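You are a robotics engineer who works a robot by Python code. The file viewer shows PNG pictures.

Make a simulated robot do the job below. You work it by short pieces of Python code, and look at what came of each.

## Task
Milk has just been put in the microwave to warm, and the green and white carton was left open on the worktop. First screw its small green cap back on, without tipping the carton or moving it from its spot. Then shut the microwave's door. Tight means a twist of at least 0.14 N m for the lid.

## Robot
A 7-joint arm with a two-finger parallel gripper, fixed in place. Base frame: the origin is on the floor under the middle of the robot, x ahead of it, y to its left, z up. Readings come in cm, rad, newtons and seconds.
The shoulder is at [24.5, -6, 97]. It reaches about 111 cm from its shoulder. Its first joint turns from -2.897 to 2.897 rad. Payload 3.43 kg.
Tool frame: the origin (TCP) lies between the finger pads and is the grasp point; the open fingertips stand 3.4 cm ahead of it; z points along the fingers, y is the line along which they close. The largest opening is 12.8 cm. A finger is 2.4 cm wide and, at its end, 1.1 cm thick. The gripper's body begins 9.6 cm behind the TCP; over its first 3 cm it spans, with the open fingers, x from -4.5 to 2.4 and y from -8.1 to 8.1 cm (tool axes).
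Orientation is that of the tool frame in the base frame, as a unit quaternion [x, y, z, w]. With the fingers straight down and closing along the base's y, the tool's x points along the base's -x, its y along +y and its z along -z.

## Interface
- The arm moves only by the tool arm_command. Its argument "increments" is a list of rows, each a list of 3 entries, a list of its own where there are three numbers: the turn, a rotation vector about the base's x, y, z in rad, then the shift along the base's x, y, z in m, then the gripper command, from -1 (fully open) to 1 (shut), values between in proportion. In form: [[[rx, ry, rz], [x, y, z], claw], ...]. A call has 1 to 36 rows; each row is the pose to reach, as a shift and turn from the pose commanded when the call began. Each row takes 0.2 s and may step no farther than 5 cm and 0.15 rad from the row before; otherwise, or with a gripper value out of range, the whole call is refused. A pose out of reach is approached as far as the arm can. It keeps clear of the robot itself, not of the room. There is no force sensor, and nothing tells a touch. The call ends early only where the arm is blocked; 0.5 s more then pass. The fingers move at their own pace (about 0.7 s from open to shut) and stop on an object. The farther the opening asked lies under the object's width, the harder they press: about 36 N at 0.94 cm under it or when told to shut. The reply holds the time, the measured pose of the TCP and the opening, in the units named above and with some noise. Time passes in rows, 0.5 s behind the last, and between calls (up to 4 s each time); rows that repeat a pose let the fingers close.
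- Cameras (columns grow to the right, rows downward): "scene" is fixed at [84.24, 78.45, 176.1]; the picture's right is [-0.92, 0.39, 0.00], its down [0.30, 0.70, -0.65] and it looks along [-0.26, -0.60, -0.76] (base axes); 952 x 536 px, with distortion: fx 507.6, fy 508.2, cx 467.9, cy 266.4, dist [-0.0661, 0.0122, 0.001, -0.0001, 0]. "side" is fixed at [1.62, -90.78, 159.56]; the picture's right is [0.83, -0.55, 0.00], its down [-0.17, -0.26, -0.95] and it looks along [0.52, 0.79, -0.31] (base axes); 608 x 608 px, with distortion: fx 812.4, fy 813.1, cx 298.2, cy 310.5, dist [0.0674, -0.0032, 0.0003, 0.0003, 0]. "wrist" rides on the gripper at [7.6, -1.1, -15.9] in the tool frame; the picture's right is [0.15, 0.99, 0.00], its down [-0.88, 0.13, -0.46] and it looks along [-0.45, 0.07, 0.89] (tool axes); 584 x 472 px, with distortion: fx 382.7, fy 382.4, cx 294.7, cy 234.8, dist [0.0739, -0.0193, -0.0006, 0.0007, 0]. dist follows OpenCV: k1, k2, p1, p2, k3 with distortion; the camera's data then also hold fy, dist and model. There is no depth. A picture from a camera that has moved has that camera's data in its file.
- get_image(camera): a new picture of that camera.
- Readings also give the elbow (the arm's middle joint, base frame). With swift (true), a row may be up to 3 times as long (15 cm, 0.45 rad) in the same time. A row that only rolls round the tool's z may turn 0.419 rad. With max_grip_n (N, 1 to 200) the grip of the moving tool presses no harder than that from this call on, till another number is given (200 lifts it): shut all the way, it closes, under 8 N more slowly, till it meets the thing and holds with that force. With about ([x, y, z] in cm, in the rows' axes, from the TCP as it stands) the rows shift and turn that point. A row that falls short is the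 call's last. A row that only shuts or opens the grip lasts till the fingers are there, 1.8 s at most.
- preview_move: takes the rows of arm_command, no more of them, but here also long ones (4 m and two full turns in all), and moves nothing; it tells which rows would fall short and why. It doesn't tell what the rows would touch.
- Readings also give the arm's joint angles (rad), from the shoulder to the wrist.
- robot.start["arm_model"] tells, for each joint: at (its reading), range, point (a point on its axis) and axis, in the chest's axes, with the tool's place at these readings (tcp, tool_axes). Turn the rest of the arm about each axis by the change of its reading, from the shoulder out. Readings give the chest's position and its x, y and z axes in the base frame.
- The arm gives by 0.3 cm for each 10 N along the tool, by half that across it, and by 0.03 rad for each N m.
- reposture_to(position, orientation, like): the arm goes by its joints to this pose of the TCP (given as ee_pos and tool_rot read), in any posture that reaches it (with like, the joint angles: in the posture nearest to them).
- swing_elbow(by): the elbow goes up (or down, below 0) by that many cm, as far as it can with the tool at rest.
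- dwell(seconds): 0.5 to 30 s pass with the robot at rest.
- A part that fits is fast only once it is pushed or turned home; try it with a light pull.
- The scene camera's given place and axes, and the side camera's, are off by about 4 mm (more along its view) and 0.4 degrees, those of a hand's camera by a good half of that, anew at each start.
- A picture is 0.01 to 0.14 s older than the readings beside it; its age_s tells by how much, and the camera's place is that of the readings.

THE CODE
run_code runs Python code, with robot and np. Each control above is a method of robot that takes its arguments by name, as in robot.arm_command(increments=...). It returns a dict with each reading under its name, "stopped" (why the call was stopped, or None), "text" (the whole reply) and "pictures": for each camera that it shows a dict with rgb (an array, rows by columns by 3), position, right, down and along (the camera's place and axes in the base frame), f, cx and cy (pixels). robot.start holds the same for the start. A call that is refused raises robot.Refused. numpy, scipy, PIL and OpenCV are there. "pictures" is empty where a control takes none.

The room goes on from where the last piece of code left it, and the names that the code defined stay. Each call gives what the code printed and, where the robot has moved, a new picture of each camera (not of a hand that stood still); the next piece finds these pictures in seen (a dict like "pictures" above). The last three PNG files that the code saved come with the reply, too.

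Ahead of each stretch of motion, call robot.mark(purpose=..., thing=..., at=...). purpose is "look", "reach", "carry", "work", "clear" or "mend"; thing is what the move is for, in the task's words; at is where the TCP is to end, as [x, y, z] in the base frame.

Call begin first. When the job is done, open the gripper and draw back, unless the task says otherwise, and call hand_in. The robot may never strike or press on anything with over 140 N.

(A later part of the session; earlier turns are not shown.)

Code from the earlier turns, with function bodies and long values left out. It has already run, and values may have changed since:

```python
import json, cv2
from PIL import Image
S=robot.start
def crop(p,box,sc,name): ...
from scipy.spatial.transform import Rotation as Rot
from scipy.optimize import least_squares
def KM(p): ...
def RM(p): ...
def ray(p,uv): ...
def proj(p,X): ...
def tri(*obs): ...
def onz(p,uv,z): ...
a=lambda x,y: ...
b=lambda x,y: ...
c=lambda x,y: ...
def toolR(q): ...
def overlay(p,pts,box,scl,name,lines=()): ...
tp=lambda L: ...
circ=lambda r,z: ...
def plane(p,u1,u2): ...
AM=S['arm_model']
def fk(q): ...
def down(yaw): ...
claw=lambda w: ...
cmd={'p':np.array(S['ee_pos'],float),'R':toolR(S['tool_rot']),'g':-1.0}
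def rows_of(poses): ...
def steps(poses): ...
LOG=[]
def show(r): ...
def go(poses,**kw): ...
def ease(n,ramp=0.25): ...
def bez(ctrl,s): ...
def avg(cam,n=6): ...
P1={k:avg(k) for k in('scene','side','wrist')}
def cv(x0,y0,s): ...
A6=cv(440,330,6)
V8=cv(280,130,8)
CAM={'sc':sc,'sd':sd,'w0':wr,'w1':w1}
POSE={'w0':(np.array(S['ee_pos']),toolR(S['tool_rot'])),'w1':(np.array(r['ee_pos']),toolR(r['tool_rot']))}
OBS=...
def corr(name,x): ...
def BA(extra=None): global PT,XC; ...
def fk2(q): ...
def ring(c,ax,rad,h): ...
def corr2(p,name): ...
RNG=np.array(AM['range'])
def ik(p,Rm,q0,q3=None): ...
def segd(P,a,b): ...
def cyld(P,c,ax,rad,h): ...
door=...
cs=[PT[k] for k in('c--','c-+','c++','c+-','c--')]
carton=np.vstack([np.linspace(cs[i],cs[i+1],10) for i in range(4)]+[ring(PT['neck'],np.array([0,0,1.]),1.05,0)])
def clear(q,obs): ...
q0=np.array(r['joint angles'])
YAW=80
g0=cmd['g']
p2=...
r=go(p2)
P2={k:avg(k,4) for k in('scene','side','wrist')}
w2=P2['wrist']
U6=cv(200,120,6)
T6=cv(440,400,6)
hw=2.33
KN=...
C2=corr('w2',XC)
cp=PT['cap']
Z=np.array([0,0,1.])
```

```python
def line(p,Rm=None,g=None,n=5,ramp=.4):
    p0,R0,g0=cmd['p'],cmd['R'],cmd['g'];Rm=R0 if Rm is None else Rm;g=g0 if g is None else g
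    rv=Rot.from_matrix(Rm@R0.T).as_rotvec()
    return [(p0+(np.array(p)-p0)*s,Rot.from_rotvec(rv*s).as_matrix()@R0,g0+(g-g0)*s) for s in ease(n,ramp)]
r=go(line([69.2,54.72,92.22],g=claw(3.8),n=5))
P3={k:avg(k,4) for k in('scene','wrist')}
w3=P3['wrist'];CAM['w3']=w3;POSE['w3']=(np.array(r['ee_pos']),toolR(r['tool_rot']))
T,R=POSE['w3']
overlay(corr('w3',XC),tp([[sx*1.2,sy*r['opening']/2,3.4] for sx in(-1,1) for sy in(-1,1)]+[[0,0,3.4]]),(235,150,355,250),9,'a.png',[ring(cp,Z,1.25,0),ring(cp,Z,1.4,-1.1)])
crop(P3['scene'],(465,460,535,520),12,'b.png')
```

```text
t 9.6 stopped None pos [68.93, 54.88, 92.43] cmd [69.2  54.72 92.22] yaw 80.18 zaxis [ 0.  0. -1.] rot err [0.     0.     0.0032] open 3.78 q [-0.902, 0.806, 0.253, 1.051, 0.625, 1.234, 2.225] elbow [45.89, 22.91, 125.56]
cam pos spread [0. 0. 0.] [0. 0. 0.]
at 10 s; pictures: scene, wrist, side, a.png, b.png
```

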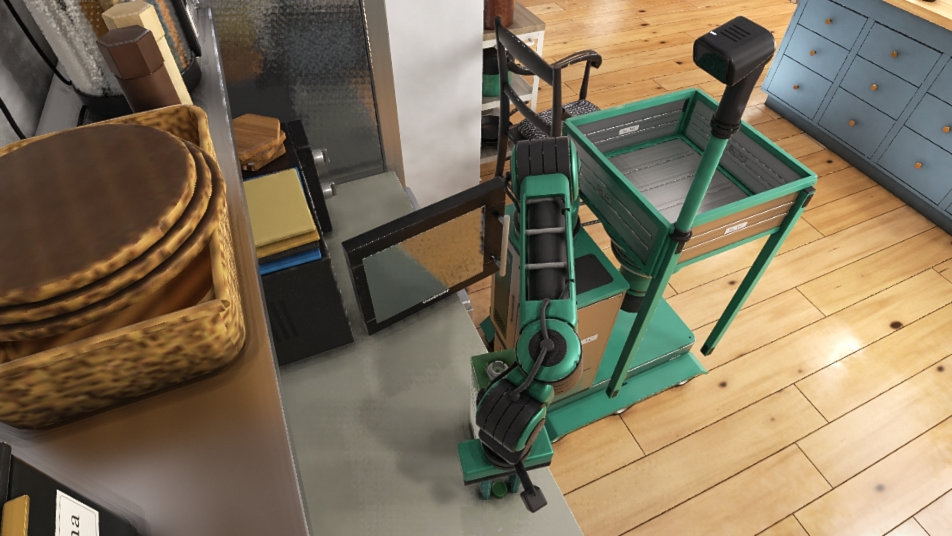

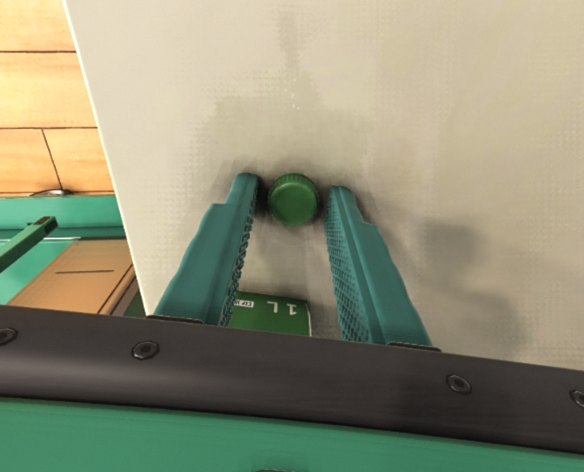

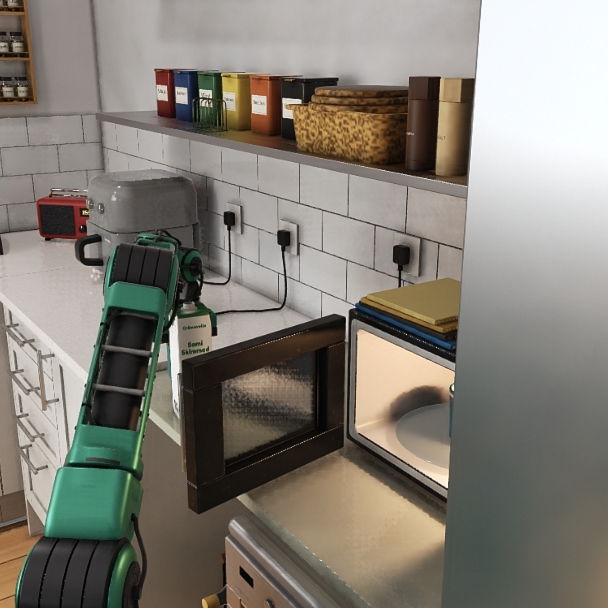

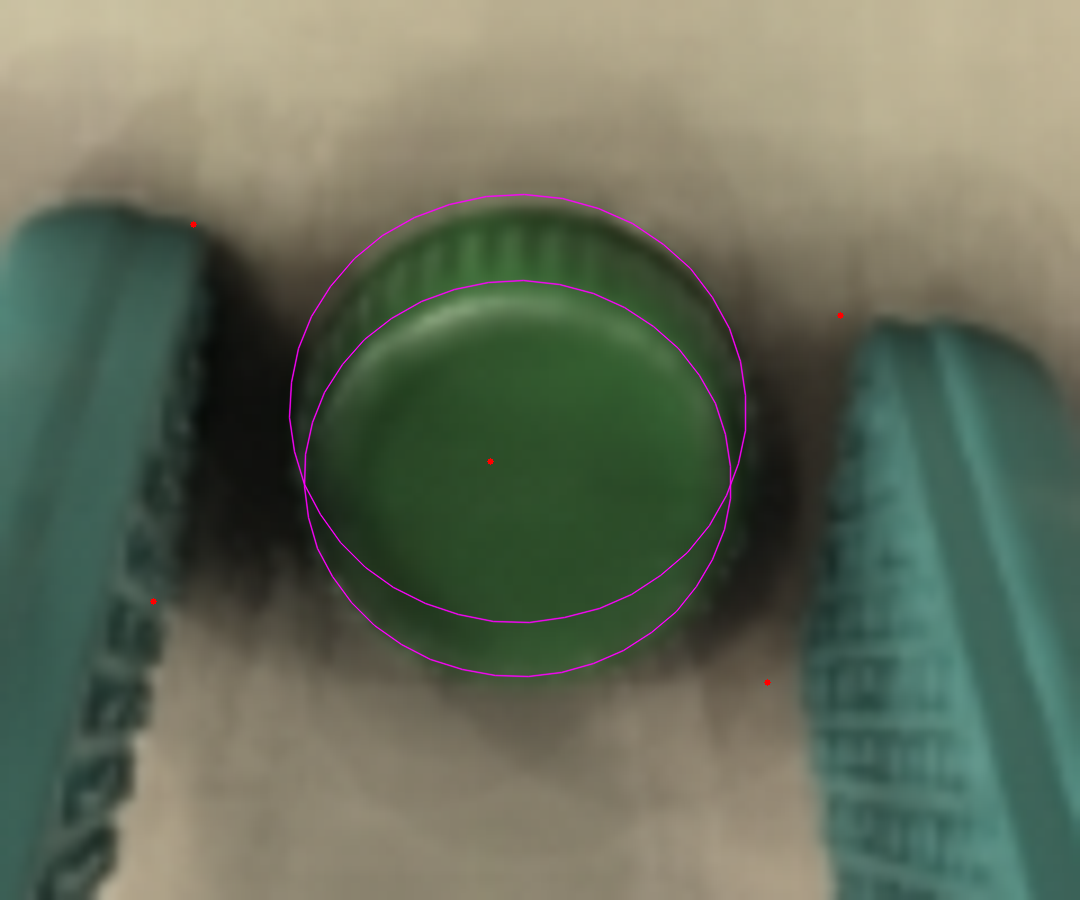

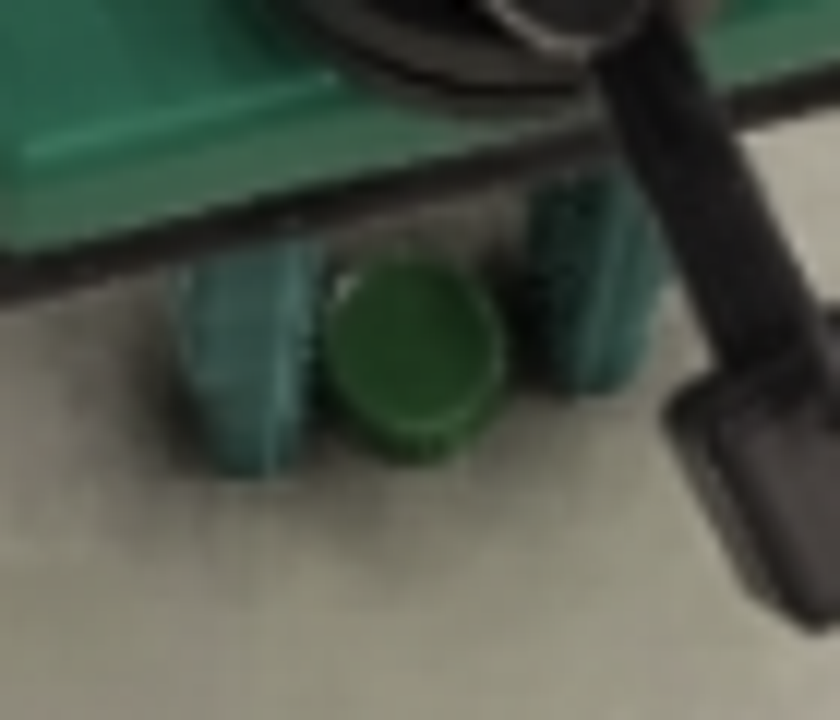

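```python
for x in [S]+LOG:
    f=fk2(x['joint angles']);print(x['ee_pos'],f[0].round(2),toolR(x['tool_rot'])[:,2].round(4),f[1][:,2].round(4),x['chest position'],x['chest axes'][2])
print(r['text'])
print(seen['wrist']['position'],w3['position'],seen['wrist']['along'],w3['along'])
print({k:float(v) for k,v in clear(r['joint angles'],carton).items()})
sd3=avg('side',4)
im=np.hstack([P1['side']['rgb'][285:420,150:230],sd3['rgb'][285:420,150:230]]);Image.fromarray(im).resize((960,810),Image.BICUBIC).save('a.png')
crop(w3,(130,130,450,350),3,'b.png')
```

```text
[40.67, 25.89, 133.96] [ 40.7   26.   134.04] [ 0.     0.002 -1.   ] [-9.e-04 -6.e-04 -1.e+00] [25.83, 0.02, 96.66] [0.0136, 0.0, 0.9999]
[59.79, 53.2, 117.56] [ 59.74  53.09 117.64] [-0.0047 -0.0042 -1.    ] [-0.0064 -0.0026 -0.9999] [25.83, 0.02, 96.66] [0.0137, 0.0, 0.9999]
[68.93, 55.24, 96.03] [68.76 55.19 96.18] [-0.0074 -0.0036 -1.    ] [-0.0071 -0.0043 -0.9999] [25.84, 0.02, 96.65] [0.0138, 0.0, 0.9999]
[68.93, 54.88, 92.43] [68.97 54.76 92.51] [ 0.  0. -1.] [ 9.e-04 -3.e-04 -1.e+00] [25.83, 0.02, 96.66] [0.0137, 0.0, 0.9999]
t: 9.6
ee_pos: [68.93, 54.88, 92.43]
tool_rot: [0.765, 0.644, 0.0, 0.0]
opening: 3.78
joint angles: [-0.902, 0.806, 0.253, 1.051, 0.625, 1.234, 2.225]
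elbow: [45.89, 22.91, 125.56]
joints allow a turn about the tool's z of: [1.571, -6.283]
chest position: [25.83, 0.02, 96.66]
chest axes: [[0.9999, -0.0002, -0.0137], [0.0002, 1.0, 0.0], [0.0137, 0.0, 0.9999]]
[ 69.22  62.61 108.28] [ 69.22  62.61 108.28] [-0.0096 -0.4571 -0.8894] [-0.0096 -0.4571 -0.8894]
{'upper': 23.4, 'elbow': 23.0, 'fore': 4.9, 'j5': 3.9, 'j6': 3.3, 'j7': 1.9}
at 10 s; pictures: a.png, b.png
```

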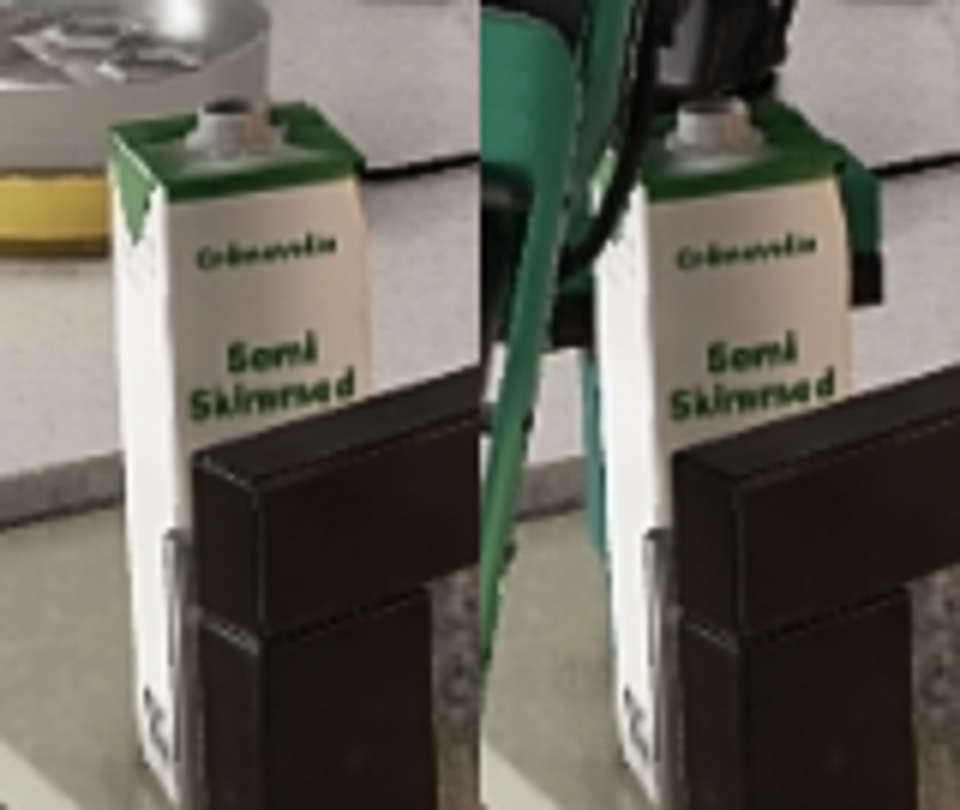

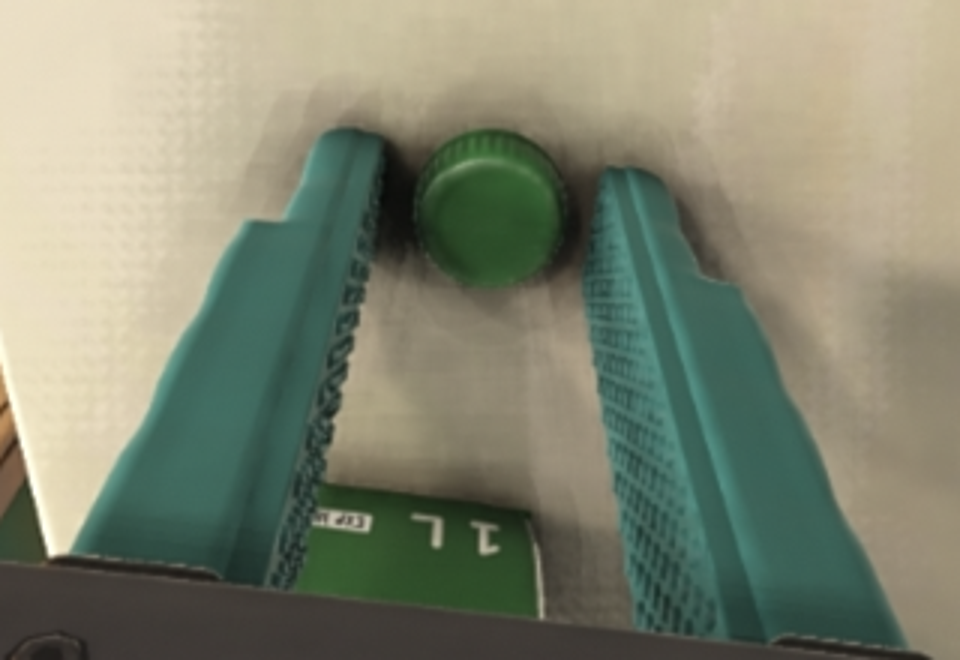

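```python
r=go(line(cmd['p']+[0.05,0,-.25],n=1))
f=fk2(r['joint angles']);print(f[0].round(2),f[1][:,2].round(4))
w4=avg('wrist',4)
def shift(pa,pb,box,mode=cv2.MOTION_AFFINE):
    A=cv2.cvtColor(pa['rgb'],cv2.COLOR_RGB2GRAY).astype(np.float32);B=cv2.cvtColor(pb['rgb'],cv2.COLOR_RGB2GRAY).astype(np.float32)
    x0,y0,x1,y1=box;W=np.array([[1,0,x0],[0,1,y0]],np.float32)
    cc,W=cv2.findTransformECC(A[y0:y1,x0:x1],B,W,mode,(3,200,1e-6),None,3)
    c=np.array([(x1-x0)/2,(y1-y0)/2,1]);return round(cc,3),(W@c-c[:2]-[x0,y0]).round(2),W[:,:2].round(4).tolist()
print('cap',shift(w3,w4,(266,168,322,230)));print('carton',shift(w3,w4,(240,288,320,325),cv2.MOTION_TRANSLATION))
```

```text
t 10.1 stopped None pos [68.97, 54.88, 92.43] cmd [69.25 54.72 91.97] yaw 80.18 zaxis [ 0.  0. -1.] rot err [0.     0.     0.0032] open 3.82 q [-0.904, 0.808, 0.251, 1.047, 0.623, 1.236, 2.224] elbow [45.92, 22.47, 125.66]
[68.95 54.88 92.5 ] [ 6.e-04  3.e-04 -1.e+00]
cam pos spread [0. 0. 0.] [0. 0. 0.]
cap (0.997, array([-0.49, -0.16]), [[1.00409996509552, 0.012400000356137753], [-0.0024999999441206455, 0.9976999759674072]])
carton (0.997, array([-0.62, -0.13]), [[1.0, 0.0], [0.0, 1.0]])
at 10 s; pictures: scene, wrist, side
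```

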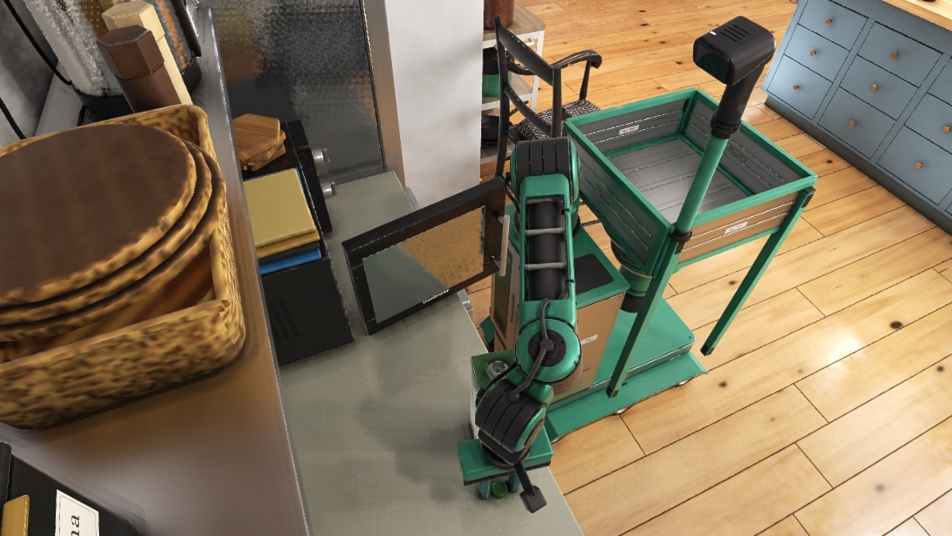

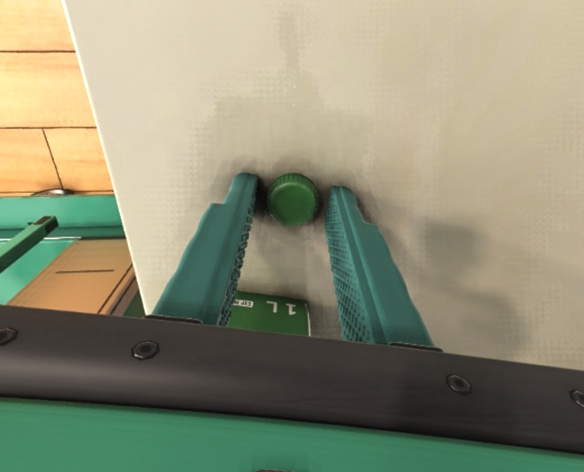

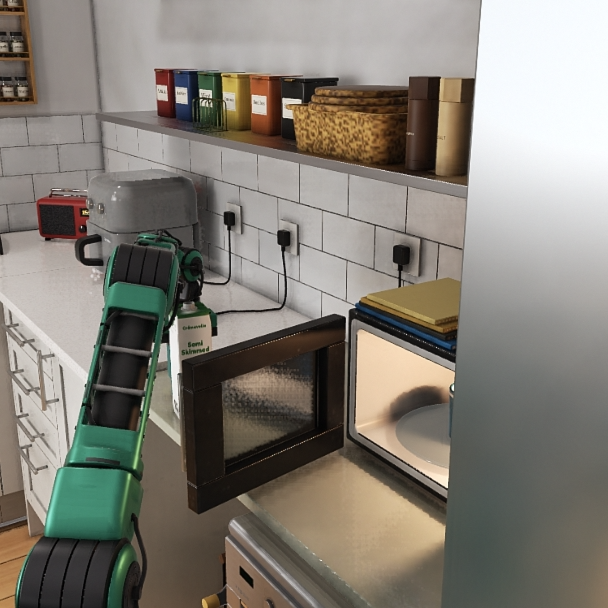

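```python
CAM['w4']=w4;POSE['w4']=(np.array(r['ee_pos']),toolR(r['tool_rot']))
X9=cv(235,150,9)
T,R=POSE['w4']
C3=corr('w3',XC)
for z in(90.0,90.1,90.2):
    X=onz(C3,X9(524,487),z);print(X,(POSE['w3'][1].T@(X-POSE['w3'][0])).round(2),onz(corr('w2',XC),U6(581,395),z),onz(corr('w1',XC),V8(706,208),z),onz(corr('sc',XC),T6(356,528),z))
# fingertip corners as seen, on the tip plane, in tool axes
for uv in(X9(205,228),X9(868,322),X9(803,680)):
    X=onz(C3,uv,89.03);print((POSE['w3'][1].T@(X-POSE['w3'][0])).round(2))
X=onz(C3,X9(524,487),90.1)
overlay(C3,[X],(235,150,355,250),9,'a.png',[ring(X,Z,1.22,0),ring(X,Z,1.32,-1.1),ring(X,Z,1.32,-.15)])
```

```text
[69.14 55.11 90.  ] [0.26 0.17 2.43] [69.1  55.11 90.  ] [68.9  54.92 90.  ] [69.16 55.03 90.  ]
[69.14 55.15 90.1 ] [0.3  0.16 2.33] [69.1  55.15 90.1 ] [68.87 54.93 90.1 ] [69.18 55.05 90.1 ]
[69.14 55.2  90.2 ] [0.35 0.15 2.23] [69.1  55.18 90.2 ] [68.84 54.94 90.2 ] [69.2  55.08 90.2 ]
[ 1.19 -1.82  3.4 ]
[1.18 2.06 3.4 ]
[-1.16  2.11  3.4 ]
at 10 s; pictures: a.png
```

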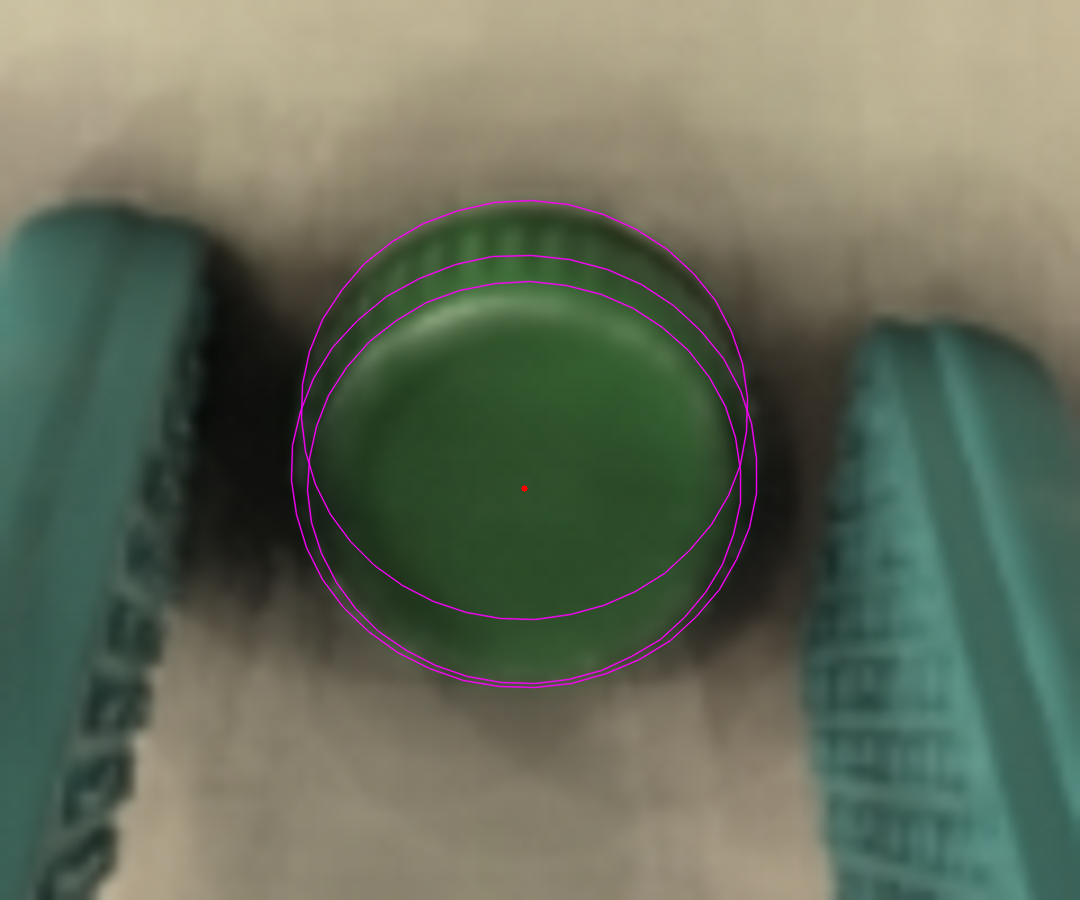

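```python
robot.mark(purpose="reach",thing="small green cap",at=[69.0,55.15,92.68])
tg=np.array([69.15,54.95,92.64])
r=go([(cmd['p']*.3+tg*.7+[0,0,.1],cmd['R'],cmd['g']),(tg,cmd['R'],cmd['g']),(tg,cmd['R'],1.0)],max_grip_n=30)
f=fk2(r['joint angles']);print(f[0].round(2),f[1][:,2].round(4))
w5=avg('wrist',4);CAM['w5']=w5;POSE['w5']=(np.array(r['ee_pos']),toolR(r['tool_rot']))
T,R=POSE['w5'];X=tp([0,0.13,90.1-T[2]][:2]+[T[2]-90.1])
overlay(corr('w5',XC),[X],(235,150,355,250),9,'a.png',[ring(X,Z,1.2,0),ring(X,Z,1.3,-1.1)])
```

```text
t 11.8 stopped None pos [68.95, 54.99, 92.84] cmd [69.15 54.95 92.64] yaw 79.86 zaxis [-0.0015 -0.0013 -1.    ] rot err [-0.0013  0.0015 -0.0024] open 2.63 q [-0.915, 0.812, 0.237, 1.03, 0.628, 1.253, 2.222] elbow [45.44, 23.15, 125.42]
[68.9  55.04 92.81] [-3.0e-04 -3.6e-03 -1.0e+00]
cam pos spread [0. 0. 0.] [0. 0. 0.]
at 12 s; pictures: scene, wrist, side, a.png
```

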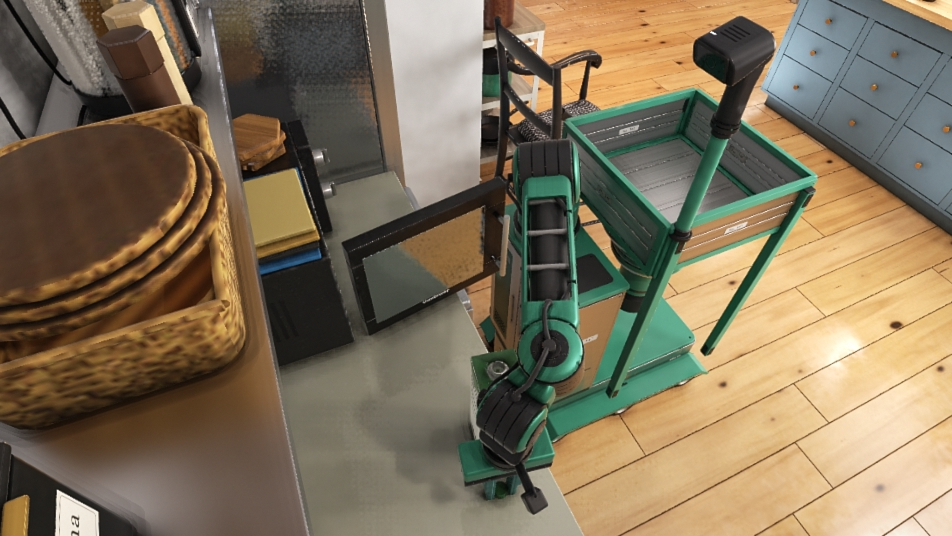

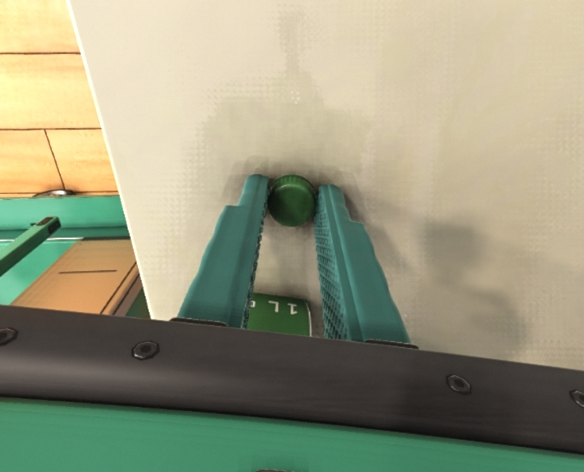

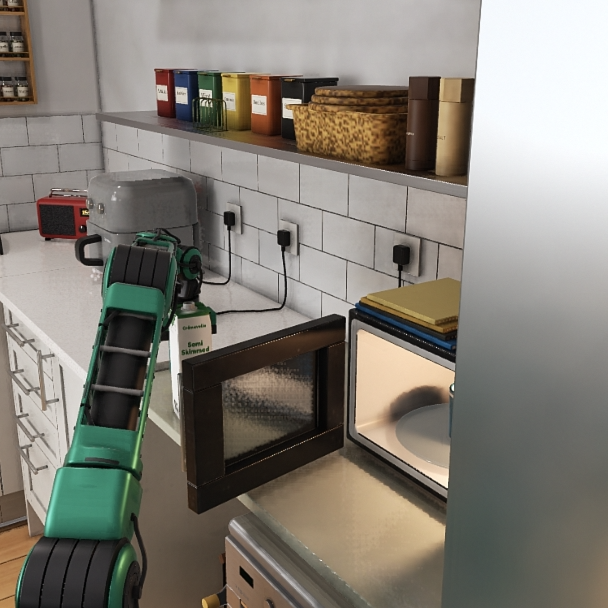

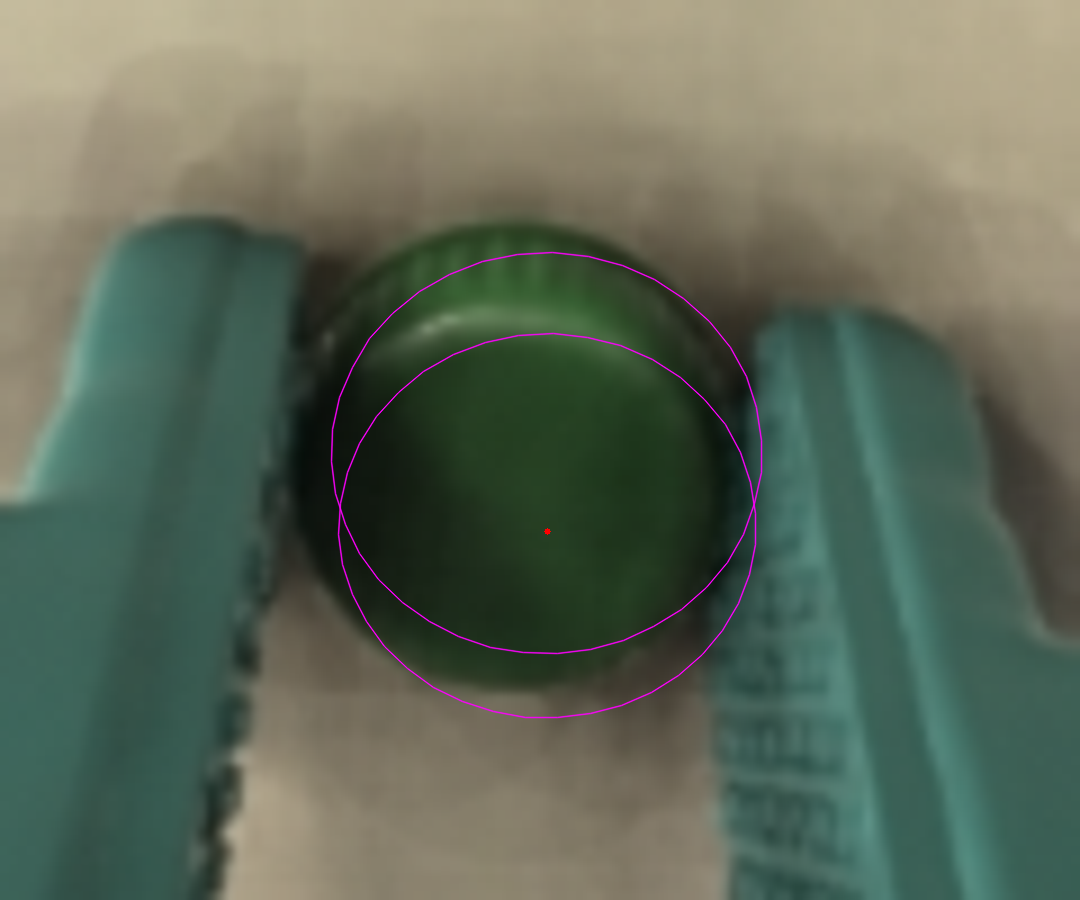

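```python
from scipy.interpolate import PchipInterpolator as PC, CubicSpline as CS
tt=[0,4,7,11,15,19,25]
WP=np.array([cmd['p'],[68.7,55.3,98],[67.4,55.8,105],[65.3,55.5,112],[64.2,53.3,116.6],[64.8,49.0,118.2],[65.98,45.2,117.1]])
sp=CS(tt,WP,bc_type='clamped')
ys=np.r_[np.zeros(6),ease(19,.18)]
pc=[(sp(i+1),down(80+310*ys[i]),1.0) for i in range(25)]
print(steps(pc));print(robot.preview_move(increments=rows_of(pc))['text'])
q=np.array(r['joint angles'])
for p,Rm,g in pc[1::2]+pc[-1:]:
    q,e=ik(p,Rm,q);print(p.round(1),q.round(2),round(e,2),min(clear(q,door).values()),min(clear(q,carton).values()))
```

```text
(np.float64(2.44), 0.346)
would fall short: row 16, 17, 18, 19, 20, 21, 22 (row 16: the arm would meet the robot's body; short by 1.1 cm and 0.314 rad; another posture of the arm reaches the last pose)
[69.1 55.  94.2] [-0.92  0.8   0.22  1.01  0.62  1.28  2.21] 0.0 3.2 2.2
[68.7 55.3 98. ] [-0.97  0.79  0.14  0.93  0.61  1.38  2.21] 0.0 4.3 2.4
[ 67.9  55.7 102.7] [-1.03  0.78  0.03  0.84  0.57  1.51  2.22] 0.0 5.4 4.0
[ 66.9  55.9 107.1] [-1.06  0.76 -0.04  0.76  0.44  1.61  2.13] 0.0 6.1 6.9
[ 65.8  55.7 110.5] [-1.03  0.73 -0.04  0.73  0.14  1.67  1.81] 0.0 6.0 9.7
[ 64.9  55.2 113.4] [-0.98  0.72  0.03  0.68 -0.18  1.73  1.43] 0.0 5.1 12.0
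[ 64.3  54.1 115.7] [-0.91  0.74  0.15  0.6  -0.46  1.83  1.03] 0.0 3.7 13.6
[ 64.2  52.3 117.3] [-0.83  0.77  0.32  0.53 -0.69  1.94  0.59] 0.0 2.1 14.5
[ 64.5  50.1 118.1] [-0.76  0.76  0.45  0.55 -0.84  2.01  0.06] 0.0 1.3 14.7
[ 65.1  48.  118.1] [-0.69  0.73  0.51  0.63 -0.94  2.01 -0.55] 0.0 1.6 14.4
[ 65.6  46.3 117.7] [-0.63  0.72  0.56  0.69 -1.03  2.01 -1.16] 0.0 1.4 13.9
[ 65.9  45.3 117.2] [-0.6   0.71  0.59  0.73 -1.08  2.01 -1.51] 0.0 1.4 13.4
[ 66.   45.2 117.1] [-0.59  0.71  0.59  0.73 -1.09  2.01 -1.55] 0.0 1.4 13.3
at 12 s; pictures: scene, wrist, side
```

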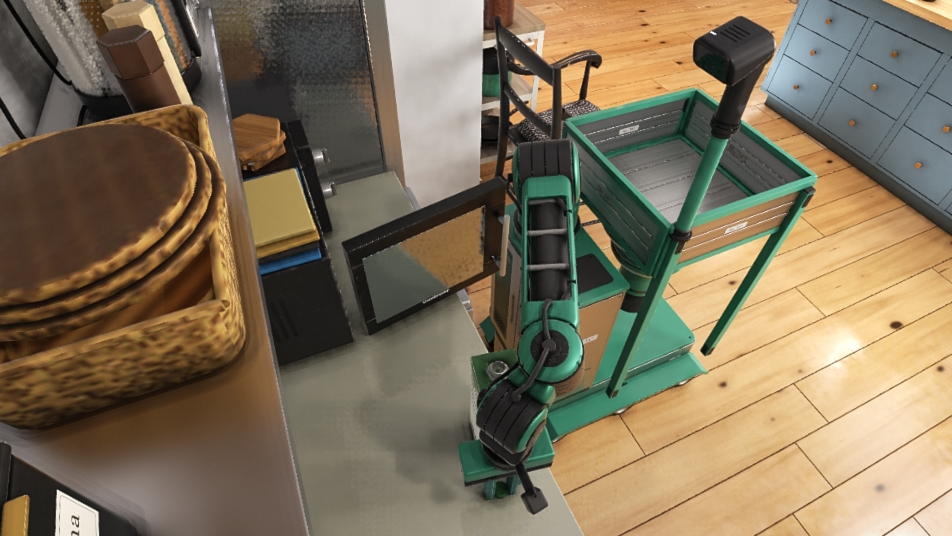

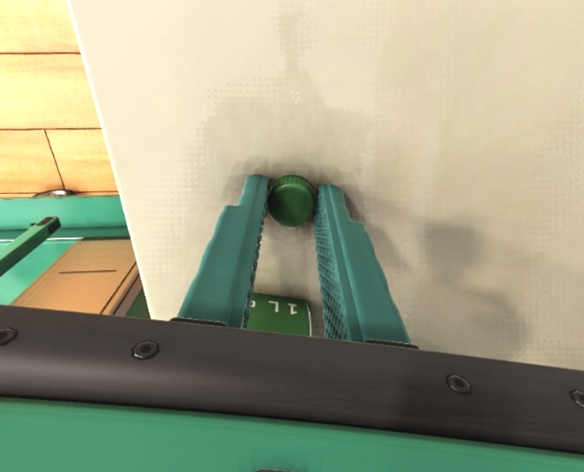

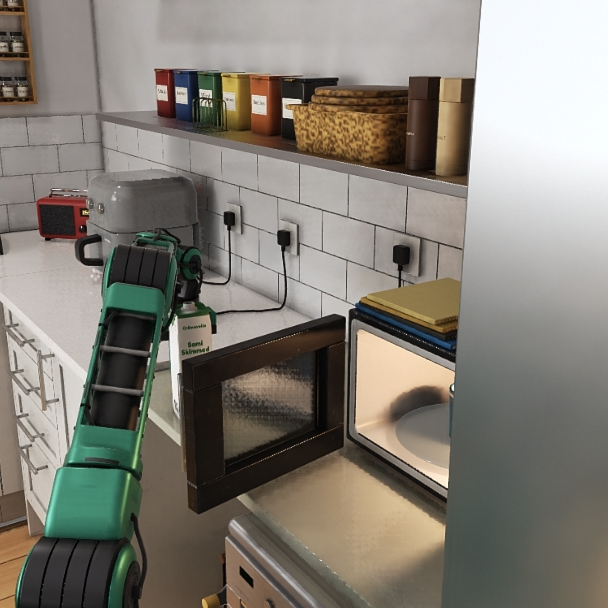

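```python
NK=np.array([65.98,45.2,0])
for z in(115,117):
  for q5 in(-.9,-.6,-.3,0,.3,.6,.9):
    def res(q):
        f=fk2(q);return np.r_[f[0]-(NK+[0,0,z]),30*Rot.from_matrix(f[1]@down(200).T).as_rotvec(),10*(q[4]-q5)]
    q=least_squares(res,[-.9,.6,0,.8,q5,1.7,.5]).x;print(z,q.round(2),min(clear(q,door).values()))
def mk(WP,tt,ys):
    sp=CS(tt,np.array(WP,float),bc_type='clamped');return [(sp(i+1),down(ys[i]),1.0) for i in range(tt[-1])]
for zt in(115,116,117):
    base=[([68.7,55.3,98],down(80),1),([67.4,55.8,105],down(80),1),([64,54,116],down(80),1),(NK+[0,0,zt],down(80),1)]
    print(zt,robot.preview_move(increments=rows_of(base+[(NK+[0,0,zt],down(y),1) for y in np.arange(90,400,10)]))['text'])
for pt in([65,55.5,108],[63,55,110],[62,54,112],[61,53,114],[60,51,116]):
    base=[([68.7,55.3,98],down(80),1),([67.4,55.8,105],down(80),1),(pt,down(80),1)]
    print(pt,robot.preview_move(increments=rows_of(base+[(pt,down(y),1) for y in np.arange(90,400,10)]))['text'])
```

```text
115 [-0.73  0.57  0.16  0.92 -0.9   1.69  1.41] 5.9
115 [-0.82  0.51  0.04  1.01 -0.6   1.62  1.1 ] 8.1
115 [-0.88  0.48 -0.01  1.06 -0.3   1.6   0.82] 9.3
115 [-0.93  0.47 -0.02  1.07 -0.    1.59  0.56] 10.0
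115 [-0.98  0.48 -0.04  1.06  0.3   1.6   0.29] 10.2
115 [-1.03  0.51 -0.08  1.01  0.6   1.62  0.01] 10.1
115 [-1.11  0.58 -0.2   0.92  0.9   1.69 -0.3 ] 9.7
117 [-0.68  0.6   0.3   0.84 -0.9   1.8   1.46] 4.7
117 [-0.78  0.53  0.12  0.94 -0.6   1.69  1.13] 7.4
117 [-0.86  0.49  0.03  0.99 -0.3   1.65  0.83] 9.0
117 [-0.93  0.48 -0.02  1.01 -0.    1.64  0.56] 9.8
117 [-0.99  0.49 -0.08  0.99  0.3   1.65  0.28] 10.1
117 [-1.07  0.53 -0.16  0.94  0.6   1.69 -0.01] 10.2
117 [-1.16  0.61 -0.33  0.84  0.9   1.8  -0.35] 9.7
115 would fall short: row 22, 23, 24, 25, 26, 27, 28, 29, 30 (row 22: joint 6, 7 at its end (1 is at the shoulder); short by 0.2 cm and 1.449 rad; another posture of the arm reaches the last pose)
116 would fall short: row 22, 23, 24, 25, 26, 27, 28, 29, 30 (row 22: joint 6, 7 at its end (1 is at the shoulder); short by 0.2 cm and 1.501 rad; another posture of the arm reaches the last pose)
117 would fall short: row 22, 23, 24, 25, 26, 27, 28, 29, 30, 31 (row 22: joint 6, 7 at its end (1 is at the shoulder); short by 0.2 cm and 1.536 rad; another posture of the arm reaches the last pose)
[65, 55.5, 108] would fall short: row 21, 22, 23, 24, 25, 26, 27, 28, 29, 30, 31 (row 21: joint 6, 7 at its end (1 is at the shoulder); short by 0.1 cm and 1.745 rad; another posture of the arm reaches the last pose)
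[63, 55, 110] would fall short: row 21, 22, 23, 24, 25, 26, 27, 28, 29, 30, 31 (row 21: joint 6, 7 at its end (1 is at the shoulder); short by 0.2 cm and 1.728 rad; another posture of the arm reaches the last pose)
[62, 54, 112] would fall short: row 21, 22, 23, 24, 25, 26, 27, 28, 29, 30, 31 (row 21: joint 6, 7 at its end (1 is at the shoulder); short by 0.2 cm and 1.745 rad; another posture of the arm reaches the last pose)
[61, 53, 114] would fall short: row 21, 22, 23, 24, 25, 26, 27, 28, 29, 30, 31 (row 21: joint 6, 7 at its end (1 is at the shoulder); short by 0.2 cm and 1.745 rad; another posture of the arm reaches the last pose)
[60, 51, 116] would fall short: row 21, 22, 23, 24, 25, 26, 27, 28, 29, 30, 31 (row 21: joint 6, 7 at its end (1 is at the shoulder); short by 0.1 cm and 1.71 rad; another posture of the arm reaches the last pose)
at 12 s; pictures: scene, wrist, side
```

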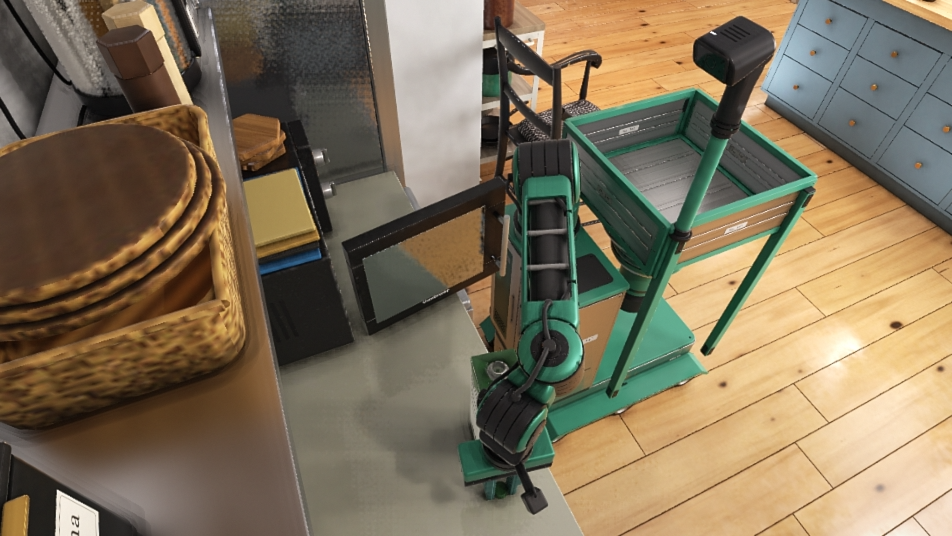

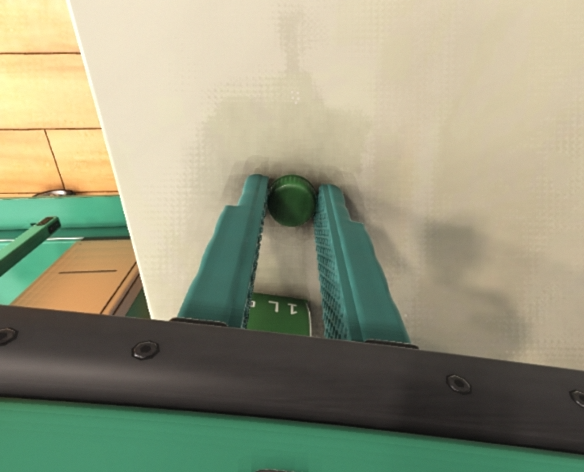

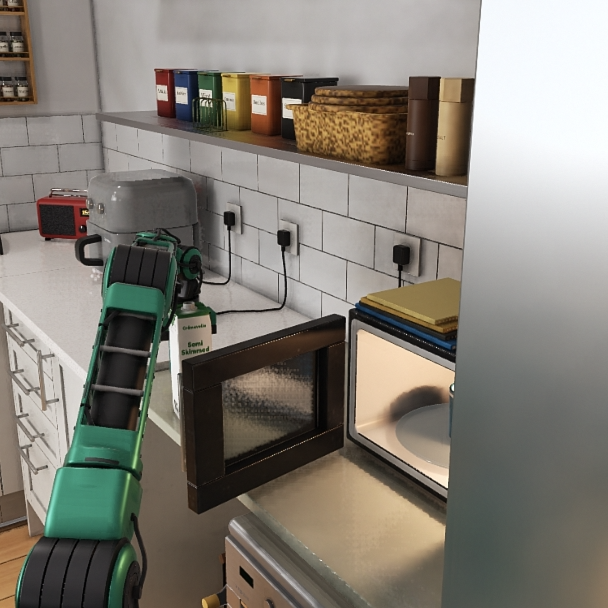

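```python
def rows_of(poses):
    out=[];prev=np.zeros(3)
    for p,Rm,g in poses:
        v=Rot.from_matrix(Rm@cmd['R'].T).as_rotvec();n=np.linalg.norm(v)
        if np.linalg.norm(prev)>2:
            u=v/n if n>1e-6 else prev/np.linalg.norm(prev)
            v=min((u*(n+2*np.pi*k) for k in(-2,-1,0,1,2)),key=lambda w:np.linalg.norm(w-prev))
        prev=v;out.append([v.tolist(),((np.array(p)-cmd['p'])/100).tolist(),float(g)])
    return out
Y0=375
WP=[cmd['p'],[68.6,55.3,98],[67.0,55.8,105],[63.6,55.3,111.3],[61.6,52.3,115.8],[63.0,48.0,117.9],[65.98,45.2,117.1]]
pc=mk(WP,[0,4,7,11,15,19,25],80+(Y0-80)*np.r_[np.zeros(6),ease(19,.18)])
print(steps(pc));print(robot.preview_move(increments=rows_of(pc))['text'])
print(robot.preview_move(increments=rows_of(pc[1::2]+pc[-1:]+[(NK+[0,0,114.8],down(y),1) for y in np.arange(Y0,0,-18)]))['text'])
for p,Rm,g in pc[4:20]:
    d=carton[:40,:2]-p[:2];print(p.round(1),round(np.degrees(np.arctan2(Rm[1,0],Rm[0,0]))),np.linalg.norm(d,axis=1).min().round(1))
```

```text
(np.float64(2.47), 0.329)
every row is in reach
every row is in reach
[ 68.2  55.5 100.4] 80 7.0
[ 67.7  55.7 102.8] 80 7.0
[ 67.   55.8 105. ] 83 7.1
[ 66.2  55.9 106.9] 91 7.0
[ 65.3  55.8 108.6] 105 6.8
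[ 64.5  55.6 110. ] 124 6.4
[ 63.6  55.3 111.3] 143 6.0
[ 62.8  54.8 112.6] 161 5.5
[ 62.2  54.1 113.7] -180 4.9
[ 61.8  53.3 114.8] -161 4.2
[ 61.6  52.3 115.8] -142 3.4
[ 61.7  51.2 116.6] -123 2.5
[ 61.9  50.1 117.2] -104 1.5
[ 62.4  49.  117.7] -85 0.8
[ 63.   48.  117.9] -66 0.1
[ 63.7  47.1 117.9] -48 0.9
at 12 s; pictures: scene, wrist, side
```

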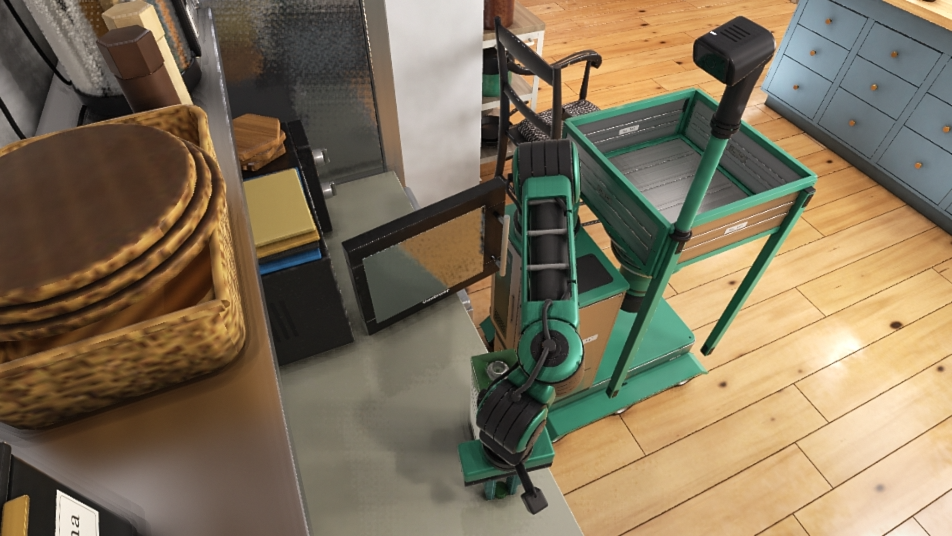

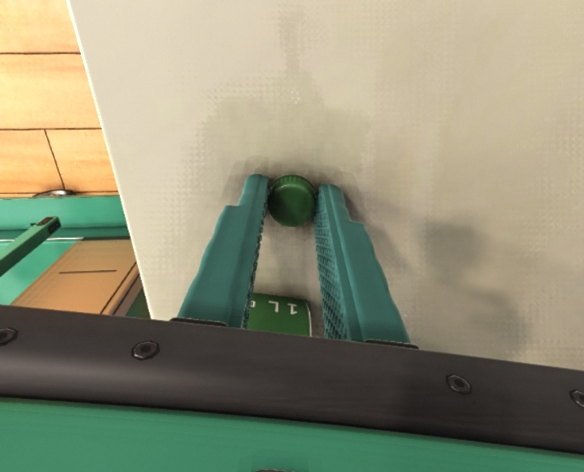

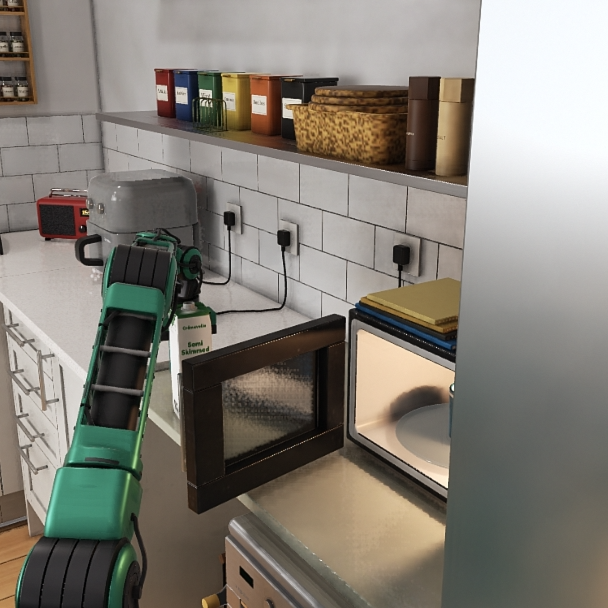

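```python
WP=[cmd['p'],[68.6,55.3,98],[66.9,55.9,105.2],[63.2,55.7,111.8],[61.0,52.8,116.2],[62.7,48.2,118.2],[65.98,45.2,117.2]]
pc=mk(WP,[0,4,7,11,15,20,27],80+(Y0-80)*np.r_[np.zeros(6),ease(21,.2)])
pv=robot.preview_move(increments=rows_of(pc))['text'];print(steps(pc),pv)
if pv=='every row is in reach':
    robot.mark(purpose="carry",thing="small green cap",at=[65.8,45.4,115.3])
    r=go(pc,swift=True)
    f=fk2(r['joint angles']);print(f[0].round(2),f[1][:,2].round(4),min(clear(r['joint angles'],door).values()));print(r['text'])
    P6={k:avg(k,5) for k in('scene','side','wrist')}
    crop(P6['wrist'],(200,100,400,290),6,'a.png');crop(P6['side'],(160,270,220,330),16,'b.png');crop(P6['scene'],(460,325,540,405),12,'c.png')
```

```text
(np.float64(2.54), 0.306) every row is in reach
t 18.3 stopped None pos [65.95, 45.47, 117.25] cmd [ 65.98  45.2  117.2 ] yaw 14.7 zaxis [-2.e-03 -3.e-04 -1.e+00] rot err [-0.0003  0.002  -0.0052] open 2.63 q [-0.665, 0.621, 0.349, 0.806, -0.911, 1.836, -1.553] elbow [47.01, 13.66, 131.82]
[ 65.88  45.35 117.45] [-0.0023  0.0014 -1.    ] 4.2
t: 18.3
ee_pos: [65.95, 45.47, 117.25]
tool_rot: [0.992, 0.128, -0.001, 0.0]
opening: 2.63
joint angles: [-0.665, 0.621, 0.349, 0.806, -0.911, 1.836, -1.553]
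elbow: [47.01, 13.66, 131.82]
joints allow a turn about the tool's z of: [6.283, -1.571]
chest position: [25.83, 0.02, 96.65]
chest axes: [[0.9999, -0.0001, -0.0138], [0.0001, 1.0, -0.0001], [0.0138, 0.0001, 0.9999]]
cam pos spread [0. 0. 0.] [0. 0. 0.]
at 18 s; pictures: scene, wrist, side, a.png, b.png, c.png
```

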